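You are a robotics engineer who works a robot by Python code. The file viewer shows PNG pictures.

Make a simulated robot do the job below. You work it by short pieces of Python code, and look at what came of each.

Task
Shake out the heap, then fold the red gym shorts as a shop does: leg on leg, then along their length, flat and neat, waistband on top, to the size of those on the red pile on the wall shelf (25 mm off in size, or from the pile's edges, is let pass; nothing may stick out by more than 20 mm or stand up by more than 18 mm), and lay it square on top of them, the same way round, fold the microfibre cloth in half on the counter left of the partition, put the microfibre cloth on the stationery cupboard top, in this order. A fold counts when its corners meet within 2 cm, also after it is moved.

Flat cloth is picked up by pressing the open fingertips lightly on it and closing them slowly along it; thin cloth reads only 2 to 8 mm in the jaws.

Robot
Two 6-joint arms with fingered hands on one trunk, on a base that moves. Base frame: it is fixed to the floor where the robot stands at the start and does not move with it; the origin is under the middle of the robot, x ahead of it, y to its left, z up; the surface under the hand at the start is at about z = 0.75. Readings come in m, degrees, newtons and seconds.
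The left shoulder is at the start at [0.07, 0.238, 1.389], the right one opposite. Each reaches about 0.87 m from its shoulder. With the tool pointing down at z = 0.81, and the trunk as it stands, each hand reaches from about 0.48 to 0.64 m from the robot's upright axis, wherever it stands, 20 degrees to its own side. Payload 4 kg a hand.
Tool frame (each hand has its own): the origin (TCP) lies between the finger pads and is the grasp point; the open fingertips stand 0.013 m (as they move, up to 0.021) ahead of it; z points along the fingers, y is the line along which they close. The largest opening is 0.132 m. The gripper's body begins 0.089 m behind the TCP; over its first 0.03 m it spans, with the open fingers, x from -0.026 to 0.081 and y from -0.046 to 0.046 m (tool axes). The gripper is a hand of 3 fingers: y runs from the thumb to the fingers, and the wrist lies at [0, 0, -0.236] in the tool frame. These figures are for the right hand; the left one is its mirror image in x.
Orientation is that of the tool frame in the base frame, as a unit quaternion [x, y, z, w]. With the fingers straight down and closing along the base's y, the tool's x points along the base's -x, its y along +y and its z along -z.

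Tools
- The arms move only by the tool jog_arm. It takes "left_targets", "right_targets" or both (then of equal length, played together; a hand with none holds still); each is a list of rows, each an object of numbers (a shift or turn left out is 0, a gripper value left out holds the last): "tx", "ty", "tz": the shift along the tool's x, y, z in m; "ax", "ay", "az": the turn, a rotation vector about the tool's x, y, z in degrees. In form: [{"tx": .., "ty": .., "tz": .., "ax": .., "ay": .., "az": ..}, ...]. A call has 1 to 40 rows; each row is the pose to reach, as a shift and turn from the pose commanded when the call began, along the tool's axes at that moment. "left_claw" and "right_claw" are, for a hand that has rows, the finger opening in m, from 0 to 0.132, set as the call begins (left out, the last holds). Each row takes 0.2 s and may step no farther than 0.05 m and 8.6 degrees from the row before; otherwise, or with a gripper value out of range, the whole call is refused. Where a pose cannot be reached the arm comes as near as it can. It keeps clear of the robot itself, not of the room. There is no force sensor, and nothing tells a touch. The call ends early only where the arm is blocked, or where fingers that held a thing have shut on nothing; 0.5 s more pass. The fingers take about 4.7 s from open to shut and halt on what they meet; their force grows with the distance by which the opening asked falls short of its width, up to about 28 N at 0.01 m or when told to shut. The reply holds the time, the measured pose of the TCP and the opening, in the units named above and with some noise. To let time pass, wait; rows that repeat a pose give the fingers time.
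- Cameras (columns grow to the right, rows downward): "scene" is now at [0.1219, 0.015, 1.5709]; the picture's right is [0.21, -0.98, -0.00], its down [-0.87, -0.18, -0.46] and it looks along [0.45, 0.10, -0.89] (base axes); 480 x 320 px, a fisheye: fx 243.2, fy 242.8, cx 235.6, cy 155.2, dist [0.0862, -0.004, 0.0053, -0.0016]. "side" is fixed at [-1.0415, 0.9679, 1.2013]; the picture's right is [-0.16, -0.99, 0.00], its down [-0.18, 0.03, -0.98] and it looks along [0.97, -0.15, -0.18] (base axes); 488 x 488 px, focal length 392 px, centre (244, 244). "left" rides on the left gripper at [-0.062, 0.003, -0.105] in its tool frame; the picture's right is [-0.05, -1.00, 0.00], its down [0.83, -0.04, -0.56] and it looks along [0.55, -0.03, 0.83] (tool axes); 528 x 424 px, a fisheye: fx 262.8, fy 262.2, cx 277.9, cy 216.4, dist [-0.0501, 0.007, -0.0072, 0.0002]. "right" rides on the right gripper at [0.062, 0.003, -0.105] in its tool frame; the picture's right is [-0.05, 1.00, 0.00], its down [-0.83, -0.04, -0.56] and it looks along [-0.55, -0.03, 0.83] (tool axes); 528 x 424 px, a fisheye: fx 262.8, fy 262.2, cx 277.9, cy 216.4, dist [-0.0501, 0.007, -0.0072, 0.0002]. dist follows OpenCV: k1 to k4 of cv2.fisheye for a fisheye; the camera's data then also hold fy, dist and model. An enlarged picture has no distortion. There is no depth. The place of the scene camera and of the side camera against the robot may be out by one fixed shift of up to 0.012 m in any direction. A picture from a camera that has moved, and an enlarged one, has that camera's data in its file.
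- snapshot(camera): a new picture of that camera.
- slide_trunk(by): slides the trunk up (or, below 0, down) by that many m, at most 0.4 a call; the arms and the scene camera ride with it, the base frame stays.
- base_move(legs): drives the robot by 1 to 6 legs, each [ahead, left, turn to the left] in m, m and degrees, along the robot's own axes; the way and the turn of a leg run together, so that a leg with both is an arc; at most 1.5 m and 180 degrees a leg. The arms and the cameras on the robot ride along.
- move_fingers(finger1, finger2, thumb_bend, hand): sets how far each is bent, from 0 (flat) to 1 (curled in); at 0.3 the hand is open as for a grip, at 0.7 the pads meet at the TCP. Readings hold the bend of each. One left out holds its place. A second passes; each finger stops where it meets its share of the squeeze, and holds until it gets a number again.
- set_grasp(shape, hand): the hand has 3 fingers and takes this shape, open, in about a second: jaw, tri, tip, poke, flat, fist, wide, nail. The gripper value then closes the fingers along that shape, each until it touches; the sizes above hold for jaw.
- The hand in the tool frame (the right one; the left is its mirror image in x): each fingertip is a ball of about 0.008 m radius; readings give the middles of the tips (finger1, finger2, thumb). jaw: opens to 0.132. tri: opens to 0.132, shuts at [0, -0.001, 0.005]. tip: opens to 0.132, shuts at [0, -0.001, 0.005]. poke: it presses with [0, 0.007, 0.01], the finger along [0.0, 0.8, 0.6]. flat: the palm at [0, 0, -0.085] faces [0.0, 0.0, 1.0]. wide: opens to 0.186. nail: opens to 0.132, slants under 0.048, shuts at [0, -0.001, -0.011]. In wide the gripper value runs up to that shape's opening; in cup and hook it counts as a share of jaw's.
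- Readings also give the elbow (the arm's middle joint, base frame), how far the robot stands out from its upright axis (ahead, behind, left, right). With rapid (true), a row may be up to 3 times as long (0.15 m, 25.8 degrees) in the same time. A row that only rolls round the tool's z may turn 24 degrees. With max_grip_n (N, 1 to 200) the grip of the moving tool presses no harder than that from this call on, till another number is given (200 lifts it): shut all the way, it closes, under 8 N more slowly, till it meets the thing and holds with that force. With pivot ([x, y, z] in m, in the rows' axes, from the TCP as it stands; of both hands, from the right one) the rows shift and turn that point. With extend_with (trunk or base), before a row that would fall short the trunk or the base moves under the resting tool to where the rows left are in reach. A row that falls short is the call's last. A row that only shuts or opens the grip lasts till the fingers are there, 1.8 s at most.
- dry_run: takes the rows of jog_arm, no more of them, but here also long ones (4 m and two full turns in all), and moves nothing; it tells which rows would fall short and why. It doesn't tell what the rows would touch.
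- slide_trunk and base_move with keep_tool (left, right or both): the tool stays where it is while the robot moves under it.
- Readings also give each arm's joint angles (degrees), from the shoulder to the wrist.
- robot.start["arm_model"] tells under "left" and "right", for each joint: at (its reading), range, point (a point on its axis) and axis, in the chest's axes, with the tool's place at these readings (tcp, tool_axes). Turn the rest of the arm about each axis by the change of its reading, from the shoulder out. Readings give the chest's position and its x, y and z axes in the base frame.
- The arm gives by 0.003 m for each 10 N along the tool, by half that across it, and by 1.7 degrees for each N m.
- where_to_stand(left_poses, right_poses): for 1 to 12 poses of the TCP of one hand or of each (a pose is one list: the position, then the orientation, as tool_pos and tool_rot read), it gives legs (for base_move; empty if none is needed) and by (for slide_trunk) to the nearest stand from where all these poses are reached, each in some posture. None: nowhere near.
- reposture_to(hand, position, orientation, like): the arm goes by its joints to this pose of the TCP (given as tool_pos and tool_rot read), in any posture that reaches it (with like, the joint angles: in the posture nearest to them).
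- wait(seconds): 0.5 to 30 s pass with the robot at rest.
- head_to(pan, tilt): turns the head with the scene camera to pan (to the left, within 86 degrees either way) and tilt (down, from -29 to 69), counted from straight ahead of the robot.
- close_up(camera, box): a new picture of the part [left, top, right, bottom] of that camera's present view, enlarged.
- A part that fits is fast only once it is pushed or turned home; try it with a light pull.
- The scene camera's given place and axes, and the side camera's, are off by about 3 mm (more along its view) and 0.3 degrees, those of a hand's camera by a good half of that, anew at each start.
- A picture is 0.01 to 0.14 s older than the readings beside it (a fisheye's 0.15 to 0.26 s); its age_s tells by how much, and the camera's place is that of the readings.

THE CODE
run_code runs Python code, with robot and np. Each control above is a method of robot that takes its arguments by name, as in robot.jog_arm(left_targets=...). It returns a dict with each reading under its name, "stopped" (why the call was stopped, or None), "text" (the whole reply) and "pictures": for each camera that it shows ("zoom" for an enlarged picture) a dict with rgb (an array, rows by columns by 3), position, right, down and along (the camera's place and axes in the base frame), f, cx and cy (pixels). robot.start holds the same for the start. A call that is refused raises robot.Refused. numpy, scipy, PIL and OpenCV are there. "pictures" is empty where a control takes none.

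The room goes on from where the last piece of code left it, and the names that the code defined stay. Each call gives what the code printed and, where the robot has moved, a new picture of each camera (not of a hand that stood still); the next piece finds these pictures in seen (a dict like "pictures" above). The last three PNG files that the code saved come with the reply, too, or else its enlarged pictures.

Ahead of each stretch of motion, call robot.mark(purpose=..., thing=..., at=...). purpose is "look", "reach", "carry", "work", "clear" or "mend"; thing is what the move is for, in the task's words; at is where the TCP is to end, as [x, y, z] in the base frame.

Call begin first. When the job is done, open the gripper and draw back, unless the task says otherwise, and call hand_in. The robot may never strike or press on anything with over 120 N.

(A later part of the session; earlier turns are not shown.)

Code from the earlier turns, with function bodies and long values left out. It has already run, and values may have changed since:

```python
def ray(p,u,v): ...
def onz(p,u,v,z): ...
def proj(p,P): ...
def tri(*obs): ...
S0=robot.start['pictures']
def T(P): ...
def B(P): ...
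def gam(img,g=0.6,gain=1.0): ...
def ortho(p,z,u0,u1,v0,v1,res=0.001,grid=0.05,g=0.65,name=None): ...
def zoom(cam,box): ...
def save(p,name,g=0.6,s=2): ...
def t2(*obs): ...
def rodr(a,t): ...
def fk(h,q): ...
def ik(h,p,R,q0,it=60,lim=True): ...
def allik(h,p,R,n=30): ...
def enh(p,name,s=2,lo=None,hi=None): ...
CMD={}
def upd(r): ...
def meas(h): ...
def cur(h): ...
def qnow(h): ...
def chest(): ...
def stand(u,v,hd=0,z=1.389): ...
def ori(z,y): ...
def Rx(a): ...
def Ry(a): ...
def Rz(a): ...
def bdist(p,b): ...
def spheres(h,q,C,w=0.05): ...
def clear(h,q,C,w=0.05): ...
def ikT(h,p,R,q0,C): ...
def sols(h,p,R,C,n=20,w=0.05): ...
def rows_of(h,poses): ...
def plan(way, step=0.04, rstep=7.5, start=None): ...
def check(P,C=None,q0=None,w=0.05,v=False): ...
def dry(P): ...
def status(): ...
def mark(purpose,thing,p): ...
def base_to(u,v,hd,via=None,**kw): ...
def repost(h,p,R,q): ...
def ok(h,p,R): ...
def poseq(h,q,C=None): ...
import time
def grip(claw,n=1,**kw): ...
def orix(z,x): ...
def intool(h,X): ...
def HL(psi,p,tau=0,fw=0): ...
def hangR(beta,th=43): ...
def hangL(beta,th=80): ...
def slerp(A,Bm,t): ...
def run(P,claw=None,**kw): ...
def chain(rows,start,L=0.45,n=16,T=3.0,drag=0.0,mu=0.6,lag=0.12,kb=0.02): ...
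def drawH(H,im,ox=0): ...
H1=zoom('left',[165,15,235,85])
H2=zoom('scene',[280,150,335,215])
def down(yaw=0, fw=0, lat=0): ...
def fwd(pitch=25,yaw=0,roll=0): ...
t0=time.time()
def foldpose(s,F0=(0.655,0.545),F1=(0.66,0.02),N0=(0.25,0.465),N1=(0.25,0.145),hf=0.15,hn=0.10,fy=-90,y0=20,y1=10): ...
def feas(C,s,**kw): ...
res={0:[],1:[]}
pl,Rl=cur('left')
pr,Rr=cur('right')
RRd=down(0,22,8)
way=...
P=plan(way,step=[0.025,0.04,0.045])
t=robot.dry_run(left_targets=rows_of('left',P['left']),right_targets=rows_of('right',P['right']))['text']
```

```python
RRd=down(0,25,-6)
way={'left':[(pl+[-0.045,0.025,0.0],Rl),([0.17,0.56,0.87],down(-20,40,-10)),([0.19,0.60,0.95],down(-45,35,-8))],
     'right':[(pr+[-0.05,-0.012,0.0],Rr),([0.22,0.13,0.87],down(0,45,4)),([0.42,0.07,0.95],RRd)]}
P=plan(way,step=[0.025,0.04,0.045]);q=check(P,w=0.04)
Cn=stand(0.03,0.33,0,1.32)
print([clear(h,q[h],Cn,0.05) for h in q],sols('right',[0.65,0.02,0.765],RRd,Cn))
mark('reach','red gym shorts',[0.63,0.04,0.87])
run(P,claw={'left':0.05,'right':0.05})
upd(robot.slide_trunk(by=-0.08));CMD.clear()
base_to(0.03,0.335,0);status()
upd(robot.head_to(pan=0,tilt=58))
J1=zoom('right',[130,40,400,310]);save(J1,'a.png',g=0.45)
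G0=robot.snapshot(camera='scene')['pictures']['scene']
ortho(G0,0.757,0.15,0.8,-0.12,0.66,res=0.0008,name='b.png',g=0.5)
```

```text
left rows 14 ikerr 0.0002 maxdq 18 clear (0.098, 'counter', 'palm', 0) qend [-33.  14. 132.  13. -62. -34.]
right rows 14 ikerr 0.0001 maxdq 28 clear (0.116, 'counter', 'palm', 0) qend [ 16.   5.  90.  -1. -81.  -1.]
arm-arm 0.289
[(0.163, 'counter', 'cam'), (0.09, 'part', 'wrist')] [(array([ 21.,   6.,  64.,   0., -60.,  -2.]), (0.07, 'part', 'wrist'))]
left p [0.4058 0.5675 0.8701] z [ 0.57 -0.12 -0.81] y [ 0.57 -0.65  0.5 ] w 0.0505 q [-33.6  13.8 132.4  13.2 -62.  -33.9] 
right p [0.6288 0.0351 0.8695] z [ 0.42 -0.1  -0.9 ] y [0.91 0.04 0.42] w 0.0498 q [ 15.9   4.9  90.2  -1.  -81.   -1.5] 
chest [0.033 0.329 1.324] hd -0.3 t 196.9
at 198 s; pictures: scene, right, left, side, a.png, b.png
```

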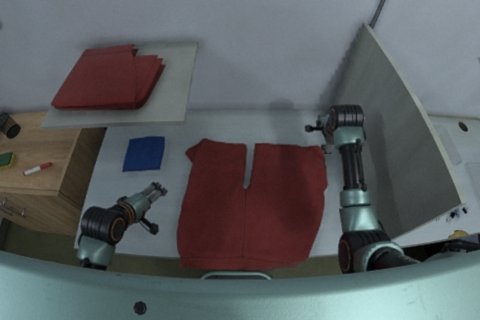

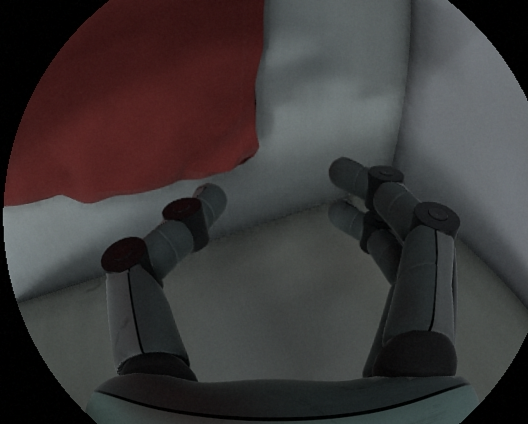

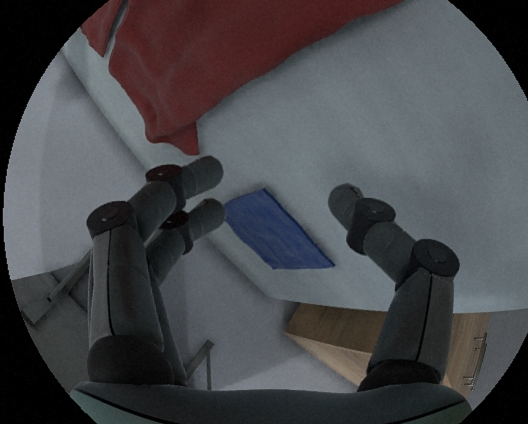

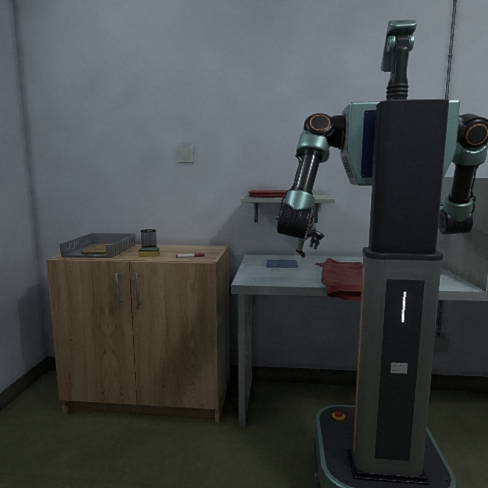

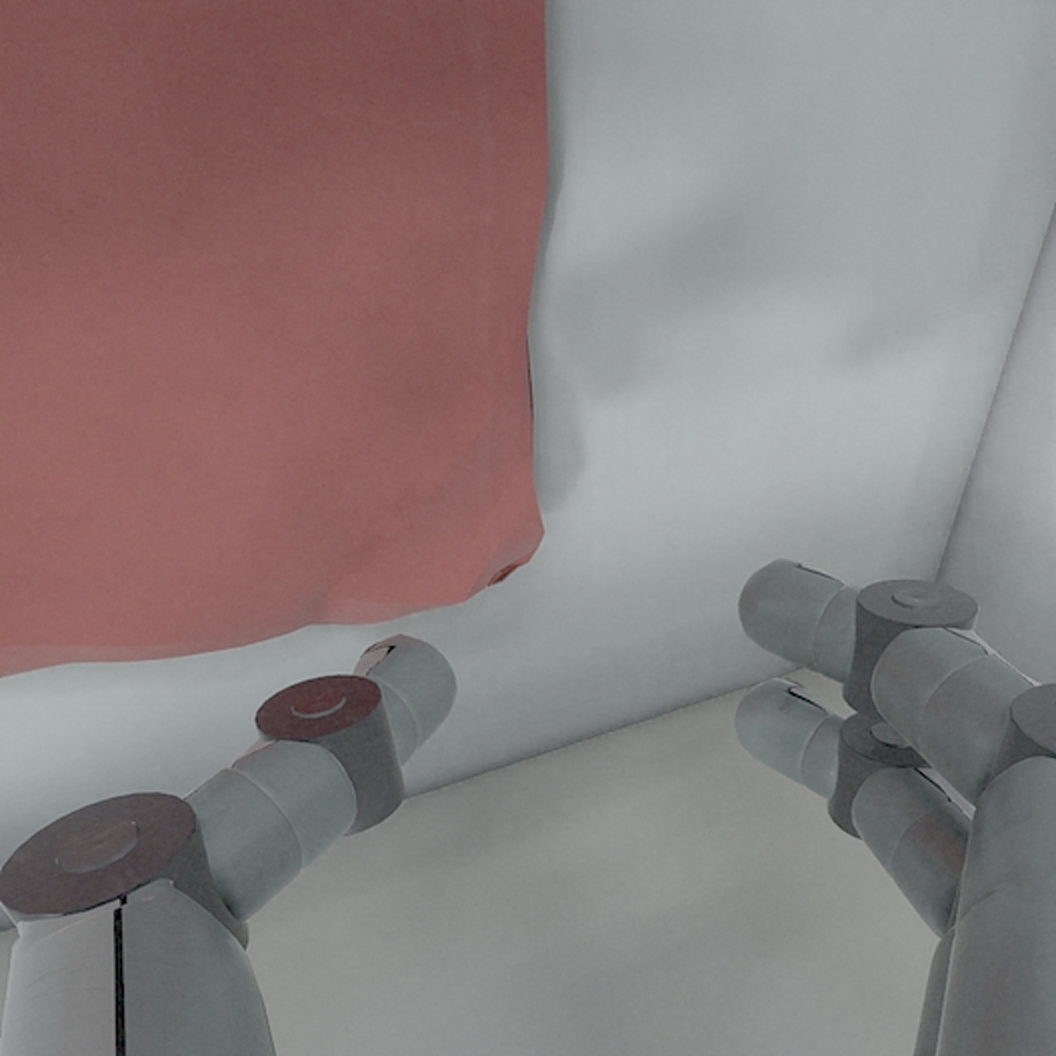

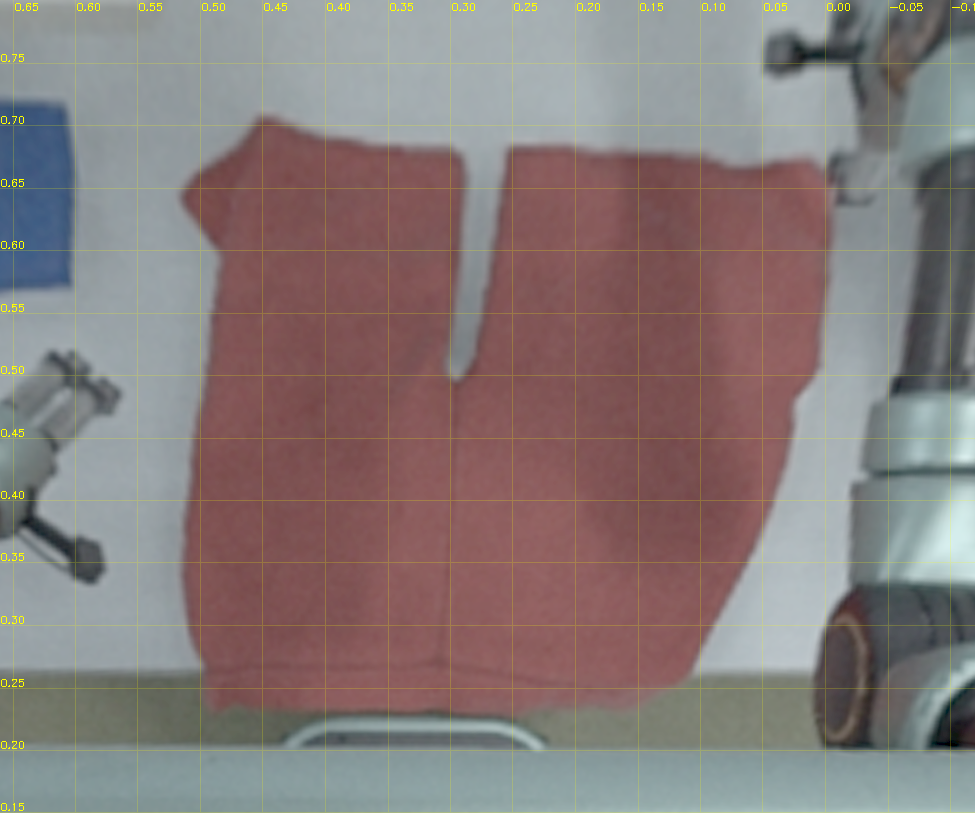

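```python
J2=zoom('right',[170,80,290,200]);enh(J2,'a.png')
print('tip',t2((J1,543/2,532/2),(H2,512/2,176/2)))
print('side',t2((J1,470/2,598/2),(H2,578/2,238/2)))
print('valley',t2((J1,325/2,625/2),(H2,615/2,385/2)))
print('valley2',t2((J1,528/2,335/2),(H2,345/2,203/2)))
print('top',t2((J1,543/2,532/2),(H1,517/2,680/2)))
ortho(robot.snapshot(camera='right')['pictures']['right'],0.76,0.45,0.75,-0.08,0.22,res=0.0004,grid=0.025,name='b.png',g=0.5)
```

```text
tip (array([0.6512, 0.0249, 0.7901]), [0.0014, 0.0014])
side (array([0.6306, 0.0073, 0.7844]), [0.0015, 0.0015])
valley (array([ 0.5918, -0.0026,  0.7608]), [0.0005, 0.0005])
valley2 (array([0.6585, 0.0696, 0.7681]), [0.0009, 0.0009])
top (array([0.6545, 0.0245, 0.783 ]), [0.0018, 0.0018])
at 198 s; pictures: a.png, b.png
```

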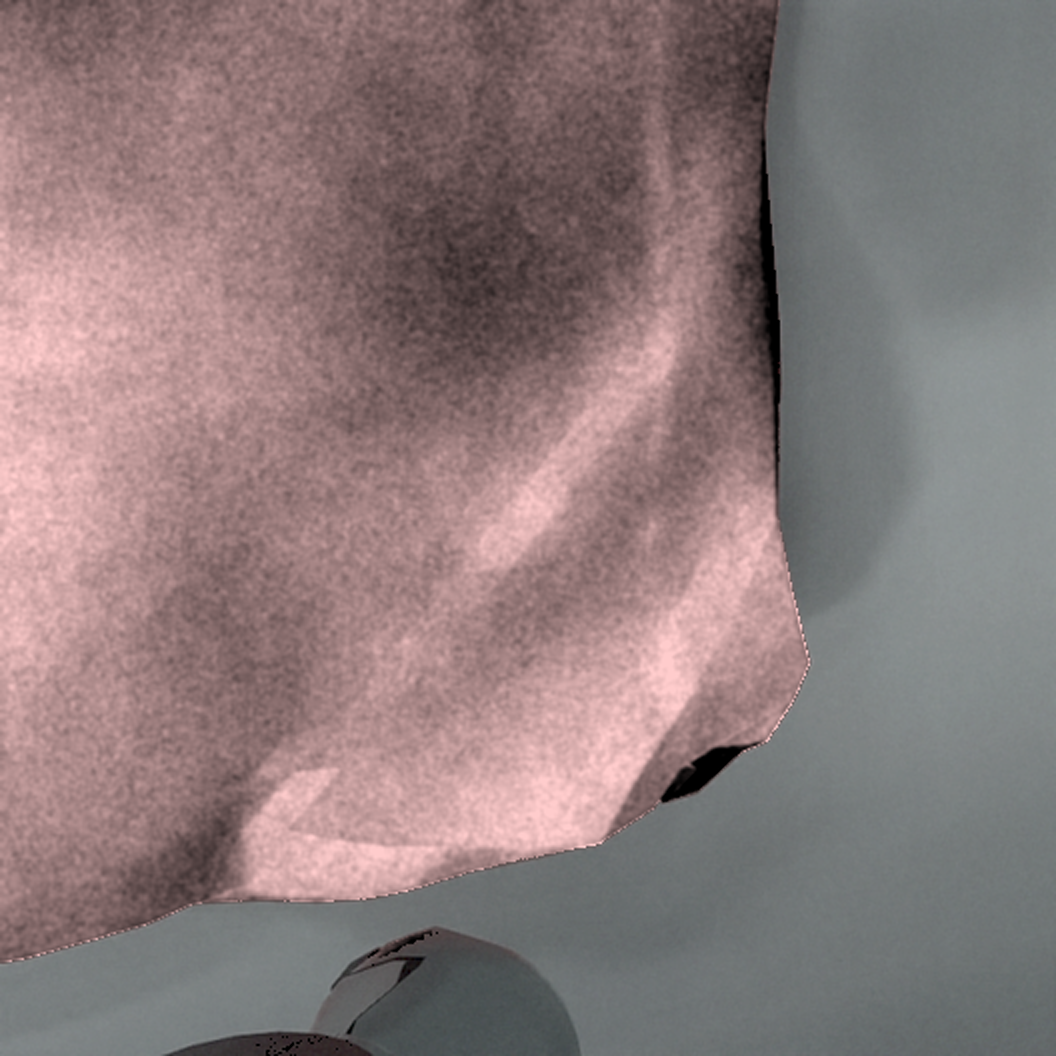

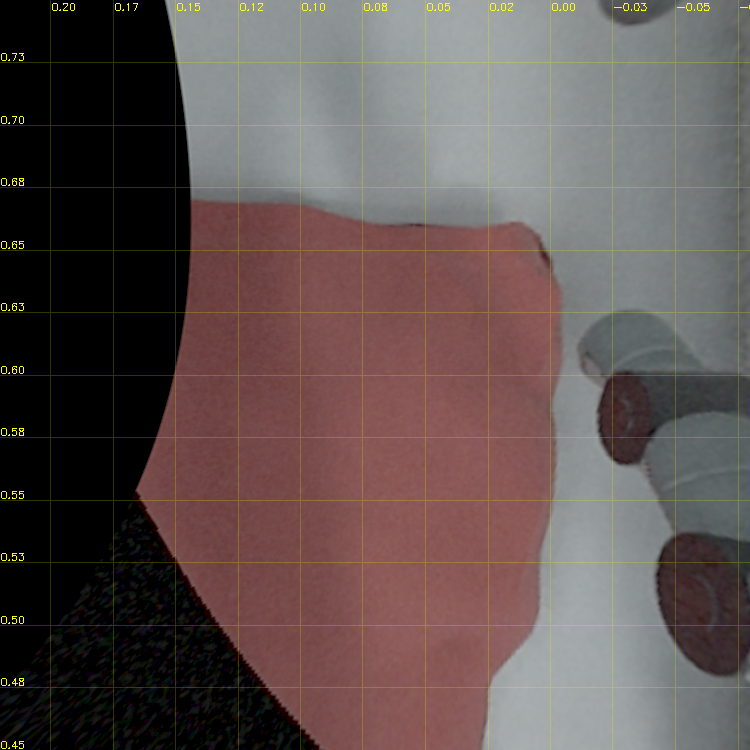

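```python
Rp=down(-41,16,-6)
g=np.array([0.640,0.019,0.779])
P=plan({'right':[(g-0.05*Rp[:,2],Rp),(g,Rp)]},step=[0.03,0.017]);check(P,w=0.045)
t=robot.dry_run(right_targets=rows_of('right',P['right']))['text'];print(t[:400])
if t.startswith('every'):
    mark('reach','red gym shorts',g)
    run(P,claw={'right':0.045})
    K0=zoom('right',[150,70,400,320]);save(K0,'a.png',g=0.45)
    grip({'right':0.0})
    mark('work','red gym shorts',g+[0.005,-0.005,0.04])
    run(plan({'right':[(g+[0.005,-0.005,0.04],Rp)]},step=0.015));status()
    K1=zoom('right',[150,70,400,320]);save(K1,'b.png',g=0.45)
    K2=zoom('scene',[280,110,360,200]);save(K2,'c.png',g=0.45)
```

```text
right rows 9 ikerr 0.0000 maxdq 7 clear (0.064, 'part', 'finger', 8) qend [ 25.   5.  62.  -0. -71.  38.]
every row is in reach
right fingertips at the last pose, as now bent (base frame): [[0.652, -0.161, 0.785], [0.633, -0.175, 0.783], [0.606, -0.115, 0.767]]
left p [0.406  0.5677 0.8699] z [ 0.57 -0.12 -0.81] y [ 0.57 -0.65  0.5 ] w 0.0505 q [-33.5  13.8 132.4  13.3 -62.  -33.9] 
right p [0.644  0.0142 0.8198] z [ 0.27 -0.1  -0.96] y [ 0.73 -0.63  0.27] w 0.0 q [ 24.9   6.5  70.3   0.9 -79.1  37.7] ('err', array([-0.001 ,  0.0002,  0.0008]))
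chest [0.034 0.329 1.324] hd -0.3 t 205.2
at 206 s; pictures: scene, right, side, a.png, b.png, c.png
```

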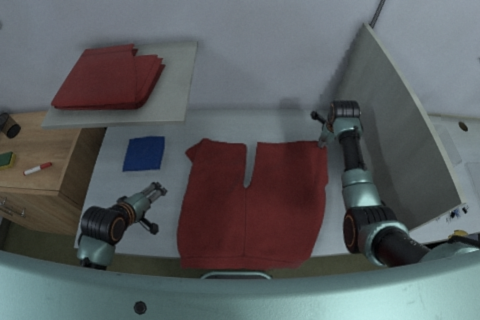

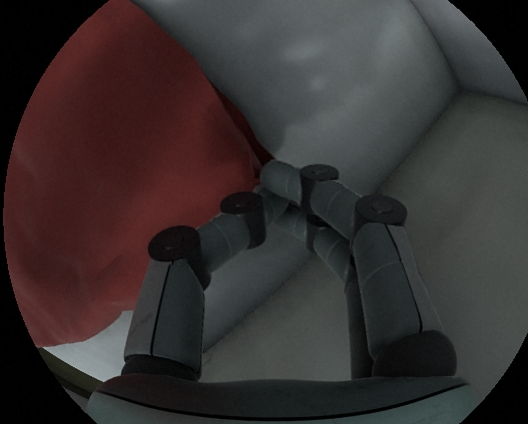

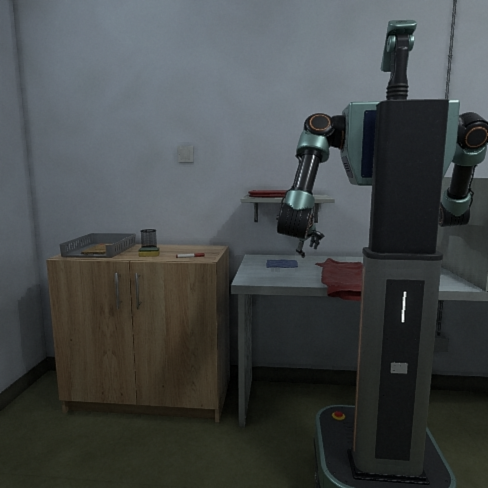

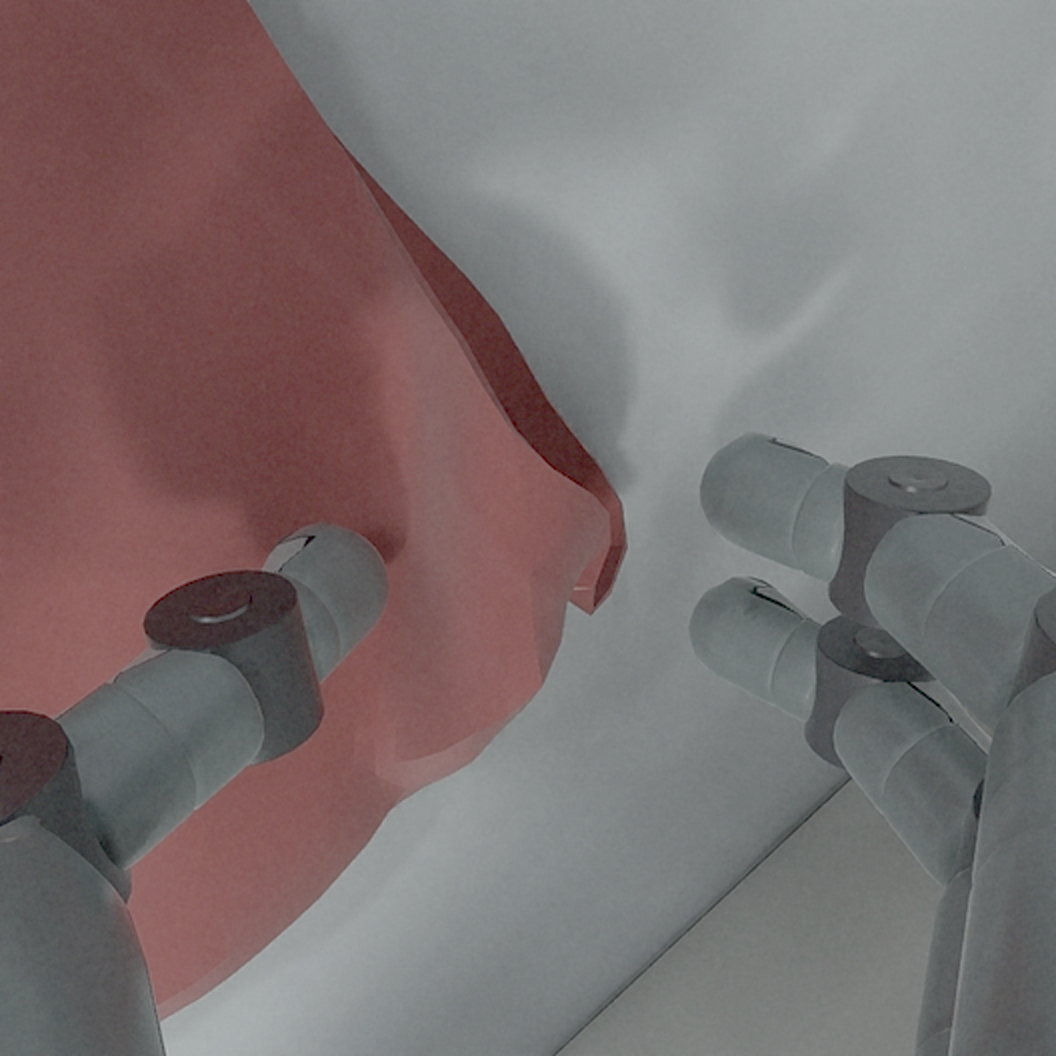

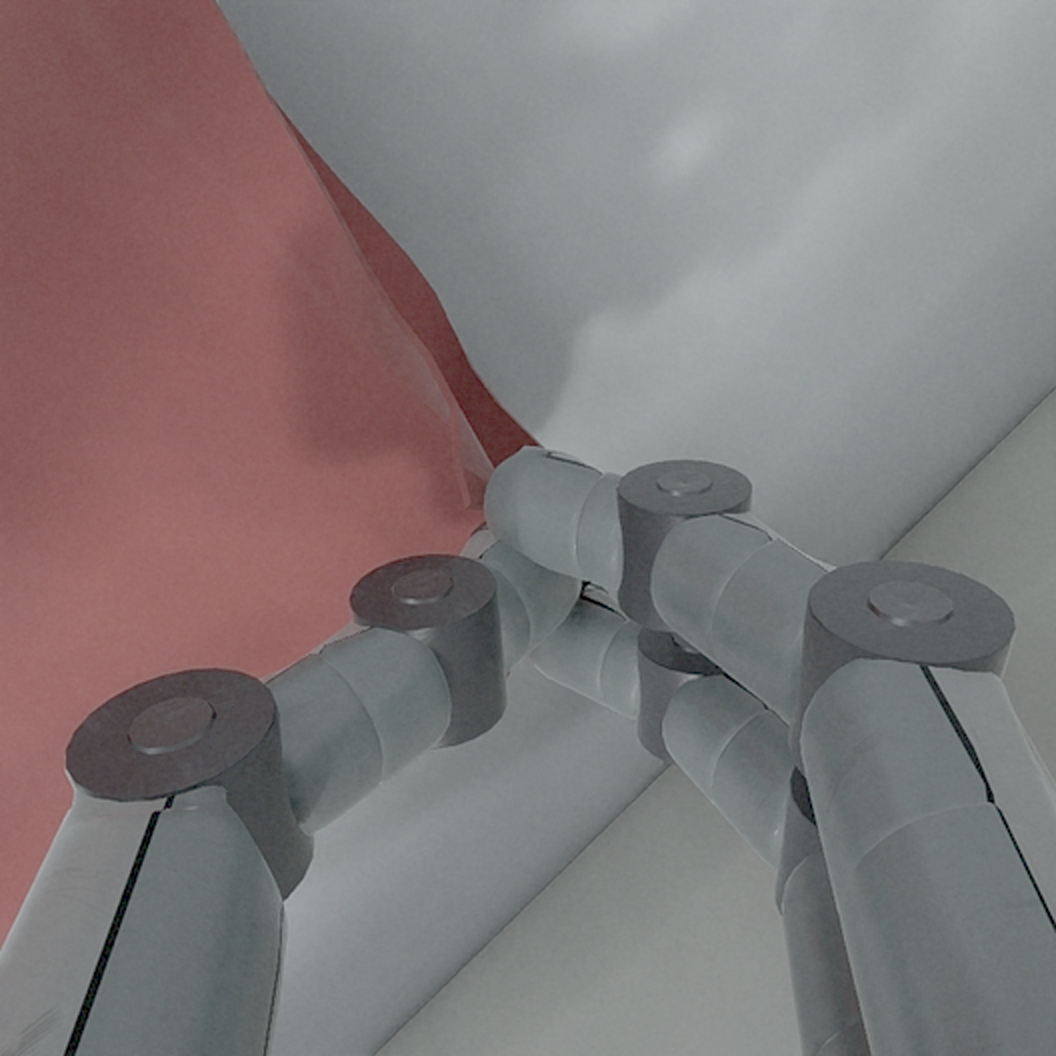

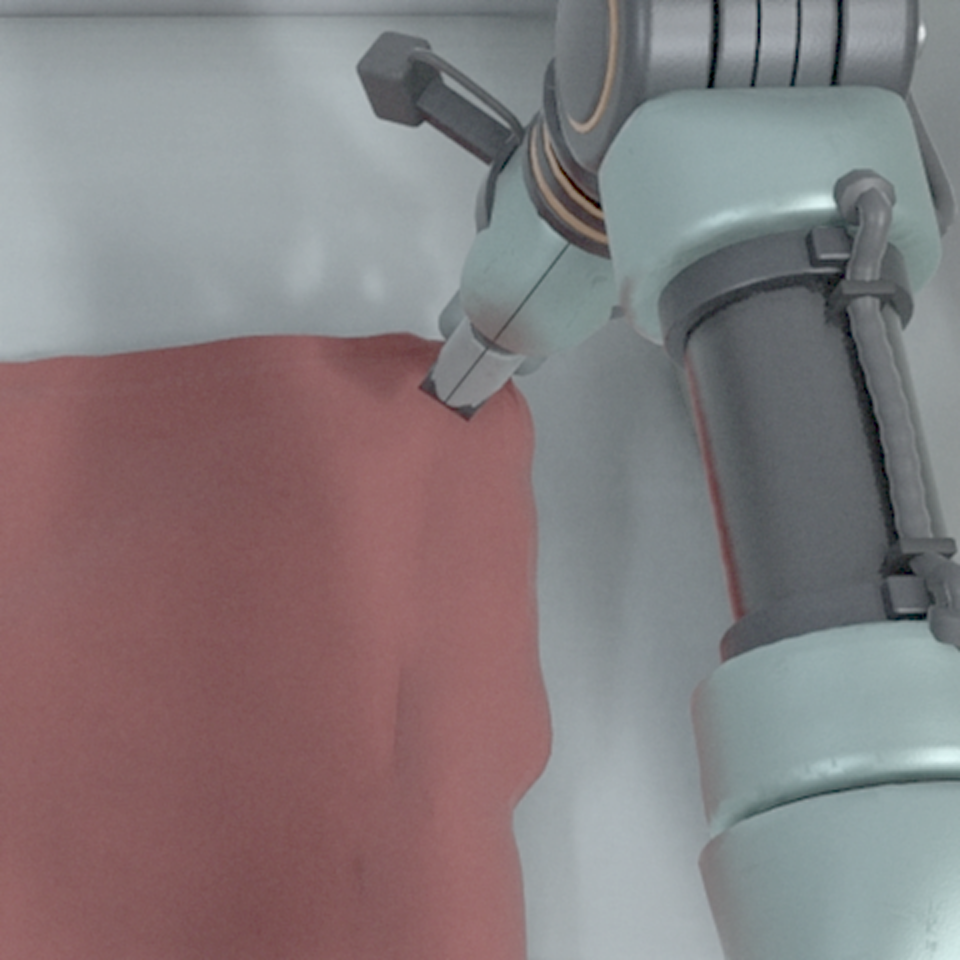

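```python
e=np.array([0.659,0.003,0.792])
P=plan({'right':[([0.655,0.006,0.81],Rp),(e,Rp)]},step=0.012);check(P,w=0.04)
mark('work','red gym shorts',e);run(P)
mark('clear','red gym shorts',[0.62,0.05,0.87])
grip({'right':0.04})
P=plan({'right':[(e+[-0.005,0.003,0.04],Rp),([0.62,0.05,0.87],Rp)]},step=0.025);check(P,w=0.04);run(P)
K1=zoom('right',[60,20,400,320]);save(K1,'b.png',g=0.45)
G0=robot.snapshot(camera='scene')['pictures']['scene']
ortho(G0,0.757,0.15,0.8,-0.12,0.66,res=0.0008,name='a.png',g=0.5)
```

```text
right rows 4 ikerr 0.0000 maxdq 4 clear (0.049, 'part', 'finger', 3) qend [ 29.   7.  58.   1. -71.  37.]
right rows 5 ikerr 0.0000 maxdq 6 clear (0.05, 'part', 'finger', 0) qend [ 21.   2.  85.  -3. -90.  39.]
at 209 s; pictures: scene, right, side, b.png, a.png
```

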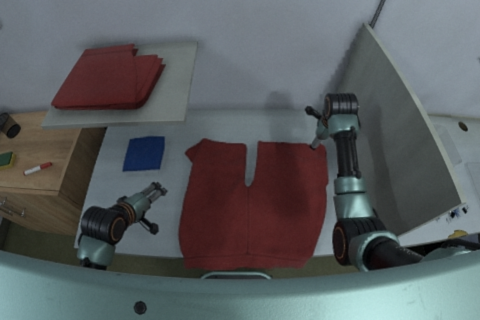

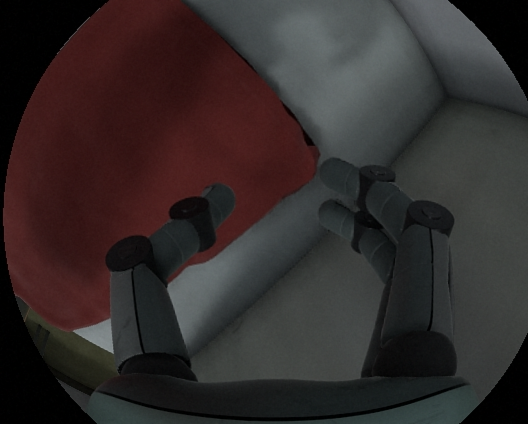

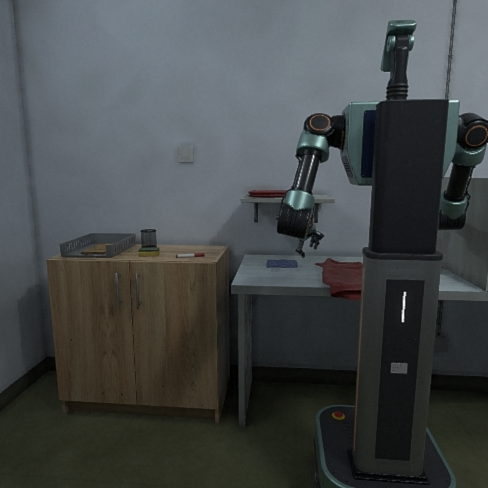

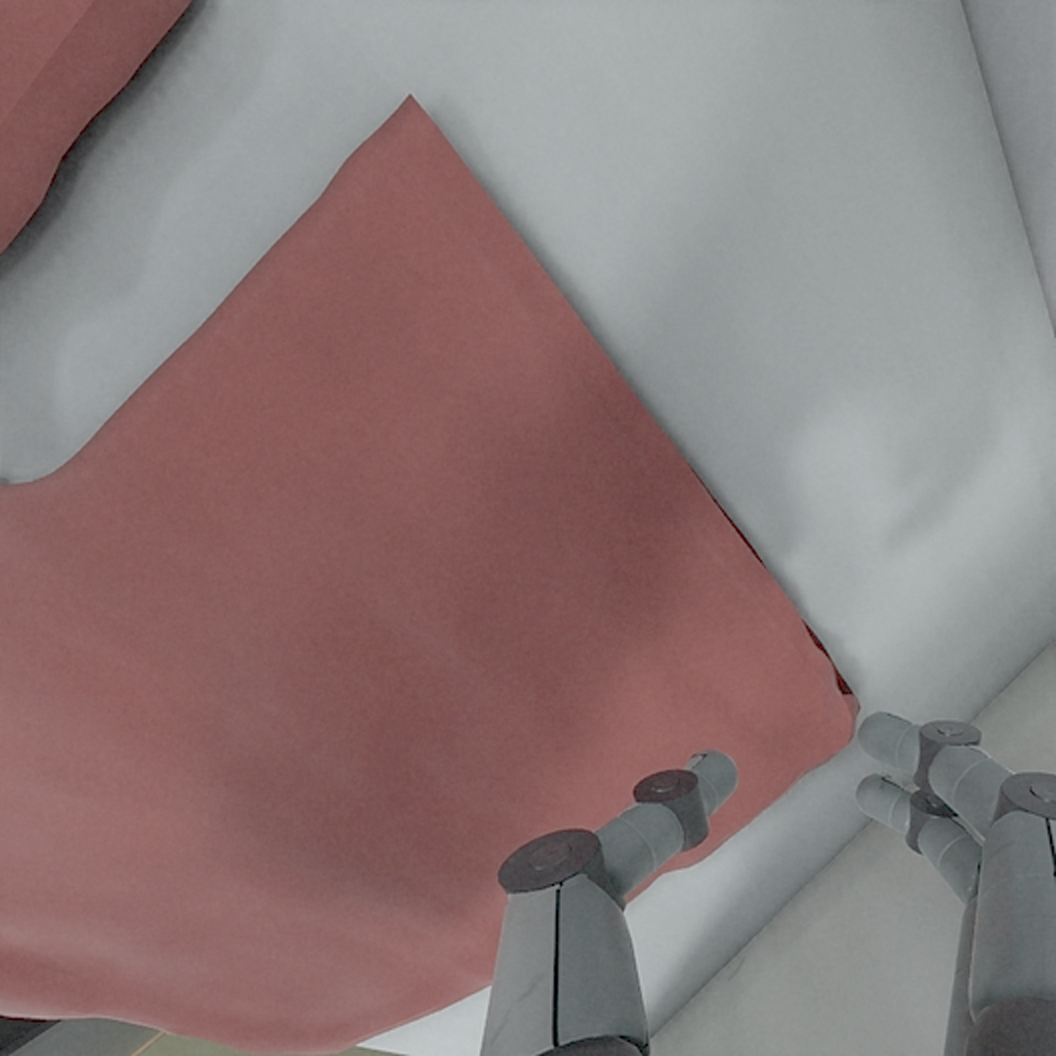

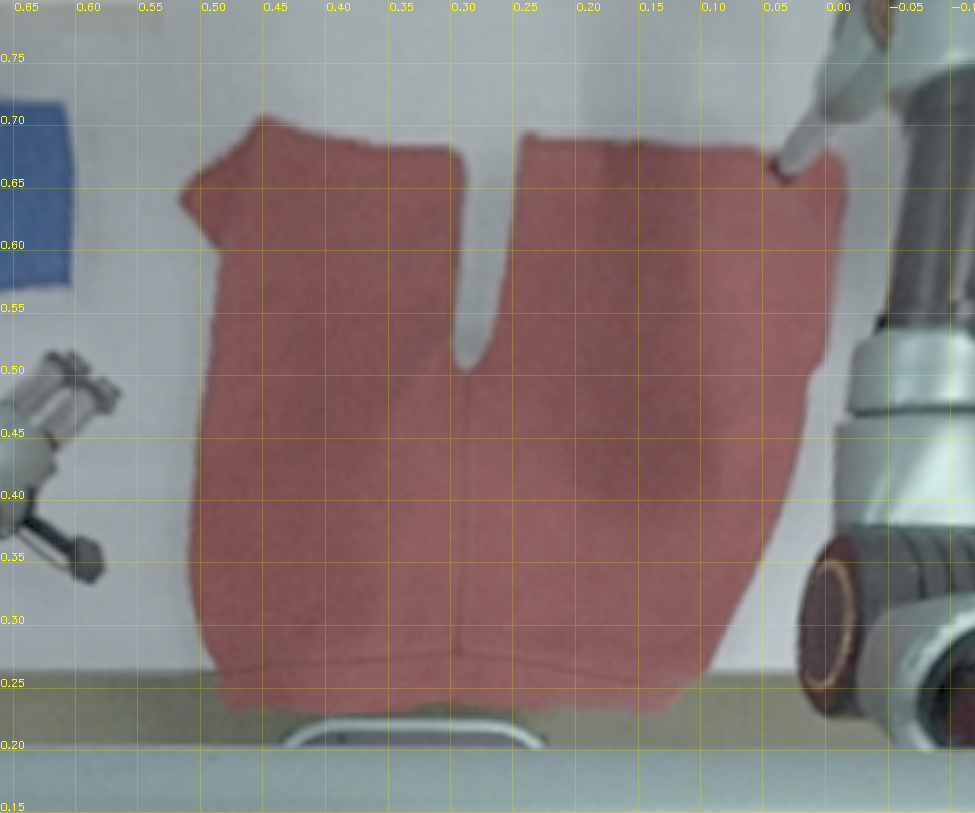

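```python
K3=zoom('right',[255,105,345,205]);enh(K3,'a.png');save(K3,'b.png',g=0.42)
K4=zoom('scene',[295,125,345,175]);save(K4,'c.png',g=0.42)
```

```text
at 209 s; pictures: a.png, b.png, c.png
```

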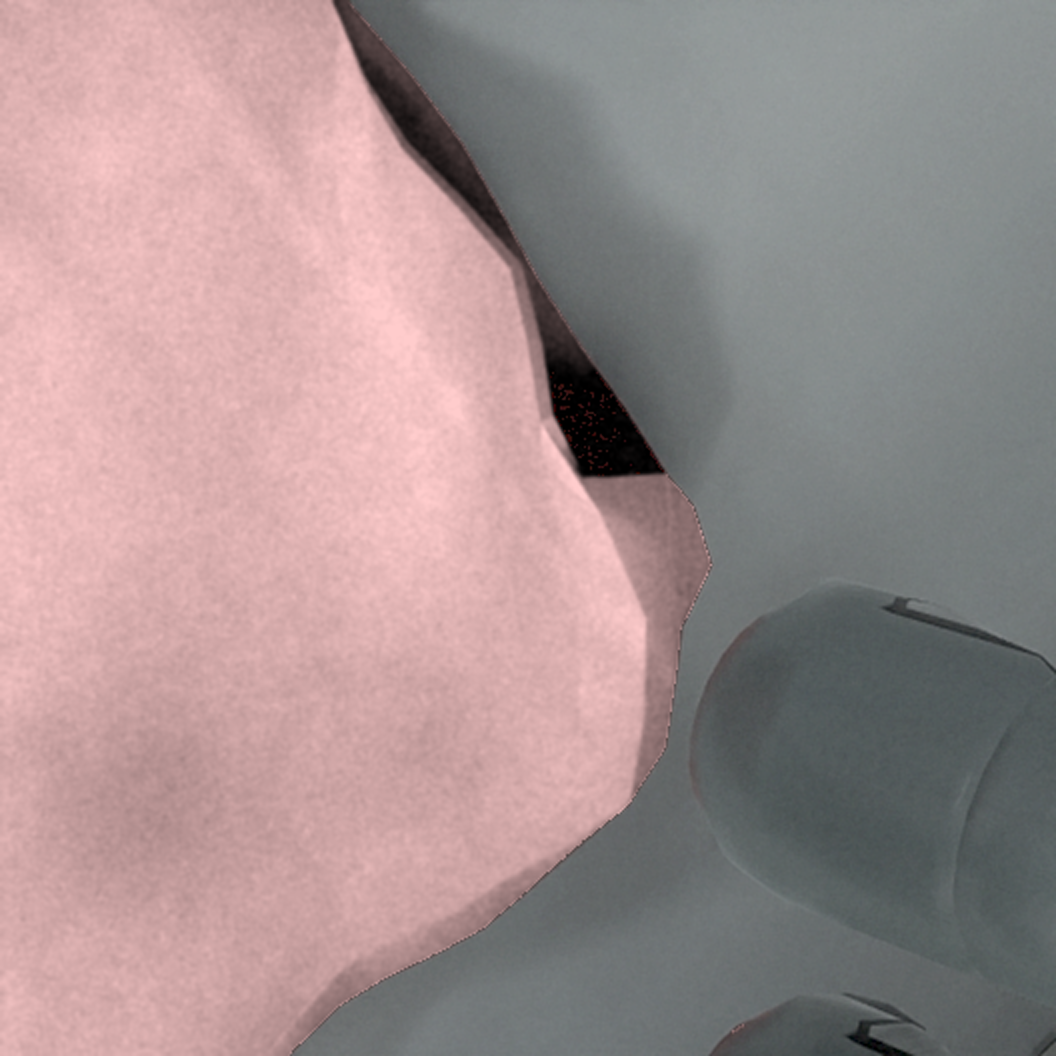

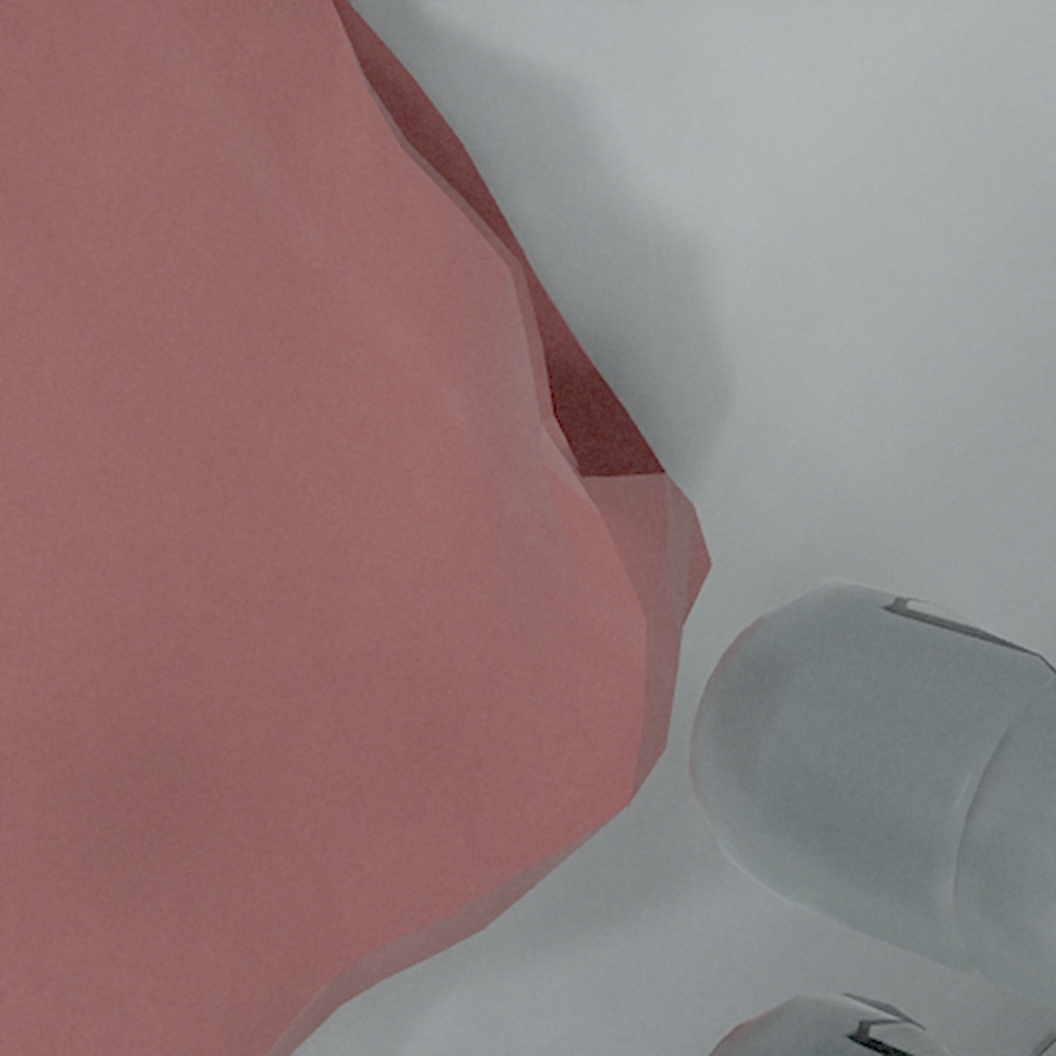

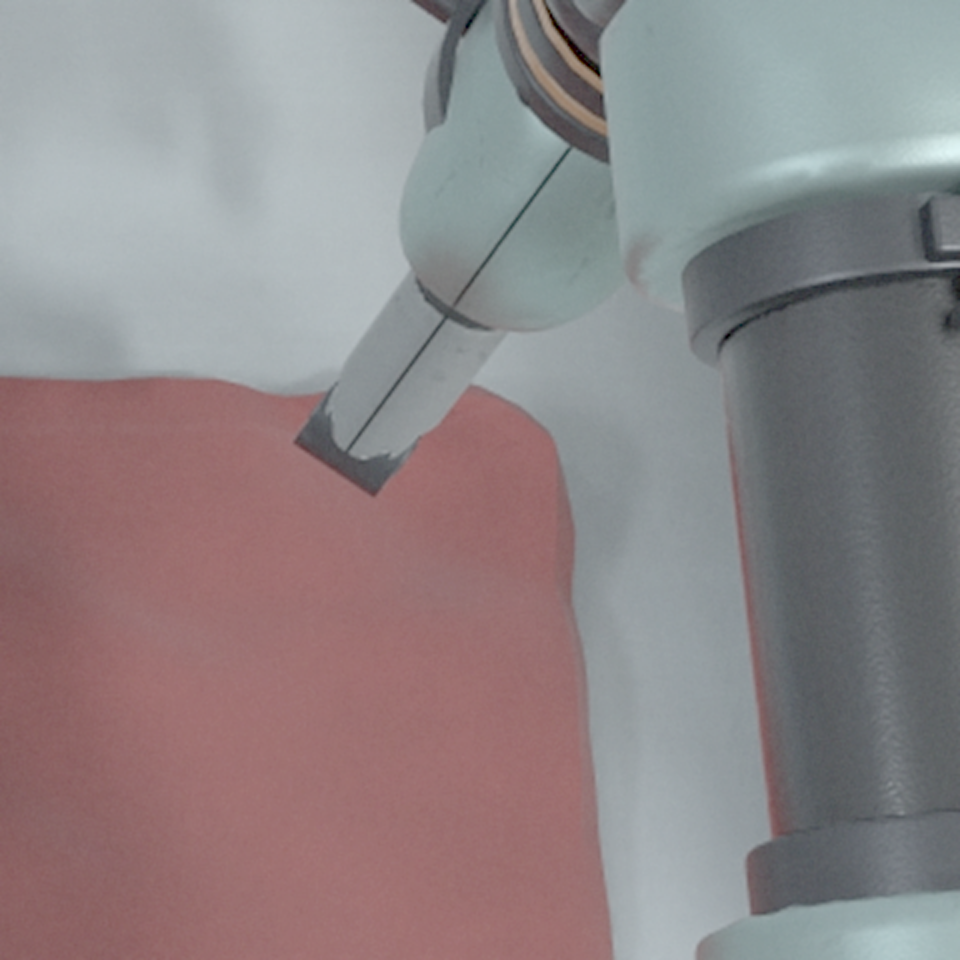

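```python
print('leg foot',T(onz(S0['side'],245,426,0.0)),T(onz(S0['side'],239,426,0.0)))
def sweep(C0,C1,q,w=0.05,n=11):
    h0=np.degrees(np.arctan2(C0[1][1,0],C0[1][0,0]));h1=np.degrees(np.arctan2(C1[1][1,0],C1[1][0,0]))
    for h in q:print(h,min(clear(h,q[h],(C0[0]+(C1[0]-C0[0])*t,Rz(h0+(h1-h0)*t)),w)+(round(t,1),) for t in np.linspace(0,1,n)))
Cs=stand(0.02,0.69,-48,1.324)
c,A=chest()
def via(Cs,p,R): 
    c,A=chest();M=A@Cs[1].T;return c+M@(np.array(p)-Cs[0]),M@R
pr_=via(Cs,[0.17,0.42,0.87],fwd(30,10,0));pl_=via(Cs,[0.45,0.54,0.86],down(-90,30,-8))
print(pr_[0],pl_[0])
P=plan({'right':[([0.47,0.16,0.90],slerp(cur('right')[1],pr_[1],0.45)),pr_],'left':[(0.5*(cur('left')[0]+pl_[0]),slerp(cur('left')[1],pl_[1],0.5)),pl_]});q=check(P);dry(P)
sweep(chest(),Cs,q)
for s in np.arange(0,1.01,0.1):
    print(round(s,1),[ (f[0][0] if f else None) for f in (feas(Cs,s,y0=12,y1=12),feas(stand(0.04,0.55,-50,1.324),s,y0=12,y1=12),feas(stand(0.06,0.39,-52,1.324),s,y0=12,y1=12))])
```

```text
leg foot [0.4435 0.835  0.    ] [0.4408 0.8638 0.    ]
[0.3335 0.2588 0.8691] [0.4331 0.5467 0.8589]
right rows 15 ikerr 0.0000 maxdq 11 clear (0.11, 'part', 'wrist', 0) qend [-40.   2. 122.  60. -58. -80.]
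left rows 15 ikerr 0.1838 maxdq 4 clear (0.112, 'shelf', 'palm', 14) qend [-20.  -8. 124. -40. -70. -57.]
arm-arm 0.251
left hand would fall short: row 8, 9, 10, 11, 12, 13, 14, 15 (row 8: the arm would meet the robot's body; short by 0.004 m and 3.0 degrees; no clear posture reaches the last pose from here; it does with the base -0.071 m ahead and -0.071 to the left; it does with the tool turned by [-21.0, -16.0, -15.0] degrees about the base axes; with extend_with the robot looks for a place from which the rows are in reach)
left fingertips at the last pose, as now bent (base frame): [[0.567, 0.388, 0.854], [0.583, 0.401, 0.866], [0.538, 0.45, 0.852]]
right fingertips at the last pose, as now bent (base frame): [[0.392, 0.189, 0.892], [0.408, 0.171, 0.892], [0.378, 0.16, 0.843]]
right (0.118, 'part', 'wrist', np.float64(0.0))
left (0.048, 'shelf', 'neck', np.float64(0.7))
0.0 [None, None, None]
0.1 [None, None, None]
0.2 [None, None, None]
0.3 [-0.052, None, None]
0.4 [-0.028, None, None]
0.5 [None, None, None]
0.6 [None, 0.066, None]
0.7 [None, None, None]
0.8 [None, None, None]
0.9 [None, None, None]
1.0 [None, None, 0.056]
at 209 s; pictures: scene, side
```

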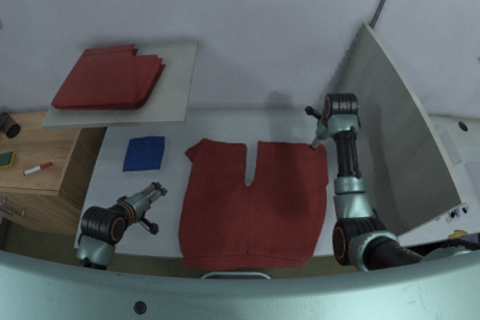

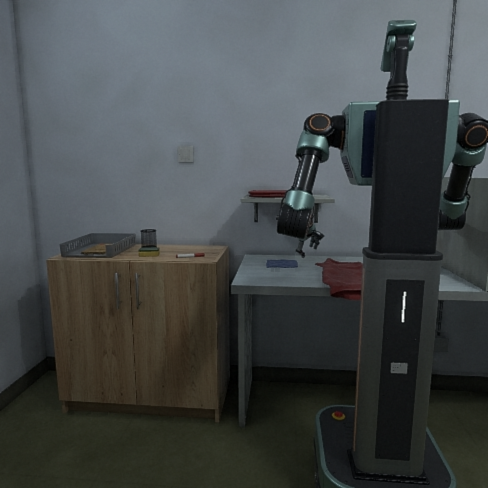

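```python
def both(C,F,RF,N,RN,roll,w=0.03):
    ql,el=ikT('left',F,RF,[10,10,80,0,-60,-20],C);qr,er=ikT('right',N,RN,[-20,10,80,90,-50,-80+roll],C)
    return (round(el,3),round(er,3),clear('left',ql,C,w),clear('right',qr,C,w),np.round(ql),np.round(qr))
for b in((0.02,0.72,-45),(0.0,0.72,-42),(-0.02,0.72,-40),(0.02,0.68,-40)):
    C=stand(*b,1.324);print(b)
    print('  ',both(C,[0.635,0.50,0.77],down(-90,12,-48),[0.245,0.465,0.76],fwd(25,12,0),0))
    print('  ',both(C,[0.665,0.555,0.79],down(-90,12,-48),[0.245,0.465,0.76],fwd(25,12,0),0))
    print('  ',both(C,[0.665,0.50,0.85],down(-90,12,-48),[0.245,0.445,0.82],fwd(25,12,70),70))
for b in((0.08,0.38,-48),(0.08,0.35,-42),(0.10,0.36,-45),(0.06,0.36,-45),(0.08,0.32,-38)):
    C=stand(*b,1.324);print(b)
    print('  ',both(C,[0.665,0.01,0.785],down(-90,10,-6),[0.24,0.135,0.78],fwd(25,12,165),165))
```

```text
(0.02, 0.72, -45)
   (np.float64(0.0), np.float64(0.0), (0.05, 'counter', 'palm'), (0.101, 'counter', 'palm'), array([  7.,  16.,  69.,  57., -41., -68.]), array([ -26.,   -6.,   90.,   72.,  -51., -104.]))
   (np.float64(0.0), np.float64(0.0), (0.043, 'shelf', 'fore'), (0.101, 'counter', 'palm'), array([  4.,  25.,  72.,  67., -43., -69.]), array([ -26.,   -6.,   90.,   72.,  -51., -104.]))
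   (np.float64(0.0), np.float64(0.0), (0.0, 'shelf', 'wrist'), (0.135, 'counter', 'palm'), array([  9.,  22.,  80.,  54., -50., -55.]), array([-29.,  -5., 104.,  65., -55., -21.]))
(0.0, 0.72, -42)
   (np.float64(0.0), np.float64(0.0), (0.05, 'counter', 'palm'), (0.101, 'counter', 'palm'), array([ 14.,  14.,  61.,  58., -43., -74.]), array([ -26.,   -6.,   90.,   72.,  -48., -103.]))
   (np.float64(0.0), np.float64(0.0), (0.043, 'shelf', 'fore'), (0.101, 'counter', 'palm'), array([ 12.,  22.,  64.,  66., -46., -75.]), array([ -26.,   -6.,   90.,   72.,  -48., -103.]))
   (np.float64(0.0), np.float64(0.0), (0.0, 'shelf', 'wrist'), (0.135, 'counter', 'palm'), array([ 15.,  18.,  72.,  53., -52., -61.]), array([-28.,  -5., 103.,  65., -53., -20.]))
(-0.02, 0.72, -40)
   (np.float64(0.0), np.float64(0.0), (0.05, 'counter', 'palm'), (0.101, 'counter', 'palm'), array([ 20.,  12.,  52.,  59., -44., -79.]), array([ -24.,   -7.,   89.,   72.,  -47., -102.]))
   (np.float64(0.0), np.float64(0.0), (0.04, 'shelf', 'fore'), (0.101, 'counter', 'palm'), array([ 18.,  20.,  56.,  66., -48., -80.]), array([ -24.,   -7.,   89.,   72.,  -47., -102.]))
   (np.float64(0.0), np.float64(0.0), (0.0, 'shelf', 'wrist'), (0.135, 'counter', 'palm'), array([ 21.,  16.,  65.,  53., -53., -66.]), array([-27.,  -6., 103.,  64., -51., -18.]))
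(0.02, 0.68, -40)
   (np.float64(0.0), np.float64(0.0), (0.05, 'counter', 'palm'), (0.101, 'counter', 'palm'), array([  8.,  15.,  69.,  59., -45., -73.]), array([ -33.,   -8.,   93.,   74.,  -46., -108.]))
   (np.float64(0.0), np.float64(0.0), (0.045, 'shelf', 'fore'), (0.101, 'counter', 'palm'), array([  6.,  24.,  71.,  68., -47., -74.]), array([ -33.,   -8.,   93.,   74.,  -46., -108.]))
   (np.float64(0.0), np.float64(0.0), (0.0, 'shelf', 'wrist'), (0.135, 'counter', 'palm'), array([ 10.,  20.,  80.,  55., -53., -60.]), array([-36.,  -8., 107.,  66., -50., -25.]))
(0.08, 0.38, -48)
   (np.float64(0.0), np.float64(0.0), (0.042, 'part', 'finger'), (0.113, 'counter', 'palm'), array([ 51.,  -6.,  19.,  -9., -60., -33.]), array([-35.,  -1.,  99.,  75., -54.,  61.]))
(0.08, 0.35, -42)
   (np.float64(0.02), np.float64(0.0), (0.054, 'part', 'finger'), (0.113, 'counter', 'palm'), array([ 53.,  -8.,  15., -11., -58., -35.]), array([-41.,  -2., 101.,  80., -48.,  56.]))
(0.1, 0.36, -45)
   (np.float64(0.013), np.float64(0.0), (0.05, 'part', 'finger'), (0.113, 'counter', 'palm'), array([ 42.,  -8.,  35., -12., -67., -35.]), array([-41.,   0., 101.,  81., -50.,  56.]))
(0.06, 0.36, -45)
   (np.float64(0.007), np.float64(0.0), (0.047, 'part', 'finger'), (0.113, 'counter', 'palm'), array([ 60.,  -6.,   3.,  -9., -52., -35.]), array([-36.,  -5.,  99.,  74., -52.,  59.]))
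(0.08, 0.32, -38)
   (np.float64(0.052), np.float64(0.0), (0.077, 'part', 'finger'), (0.113, 'counter', 'palm'), array([ 46.,  -8.,  28., -13., -64., -39.]), array([-46.,  -5., 102.,  83., -45.,  51.]))
at 209 s; pictures: none, as the robot has not moved
```

```python
Cs=stand(0.02,0.71,-44,1.324)
RLa=down(-90,12,-52)
pr_=via(Cs,[0.175,0.43,0.86],fwd(32,12,0));pl_=via(Cs,[0.50,0.63,0.815],RLa)
print(pr_[0],pl_[0])
P=plan({'right':[([0.47,0.16,0.90],slerp(cur('right')[1],pr_[1],0.45)),pr_],'left':[(0.5*(cur('left')[0]+pl_[0]),slerp(cur('left')[1],pl_[1],0.5)),pl_]});q=check(P);dry(P)
sweep(chest(),Cs,q)
```

```text
[0.3383 0.2342 0.8591] [0.4349 0.6034 0.8139]
right rows 14 ikerr 0.0000 maxdq 11 clear (0.101, 'part', 'wrist', 13) qend [-40.   7. 122.  62. -54. -76.]
left rows 14 ikerr 0.0000 maxdq 6 clear (0.088, 'counter', 'palm', 13) qend [-32.  32. 107.  68. -27. -60.]
arm-arm 0.319
every row is in reach
left fingertips at the last pose, as now bent (base frame): [[0.574, 0.447, 0.836], [0.593, 0.462, 0.839], [0.563, 0.491, 0.786]]
right fingertips at the last pose, as now bent (base frame): [[0.391, 0.164, 0.881], [0.407, 0.146, 0.881], [0.376, 0.135, 0.833]]
right (0.101, 'part', 'wrist', np.float64(0.0))
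left (0.069, 'shelf', 'wrist', np.float64(1.0))
at 209 s; pictures: scene, side
```

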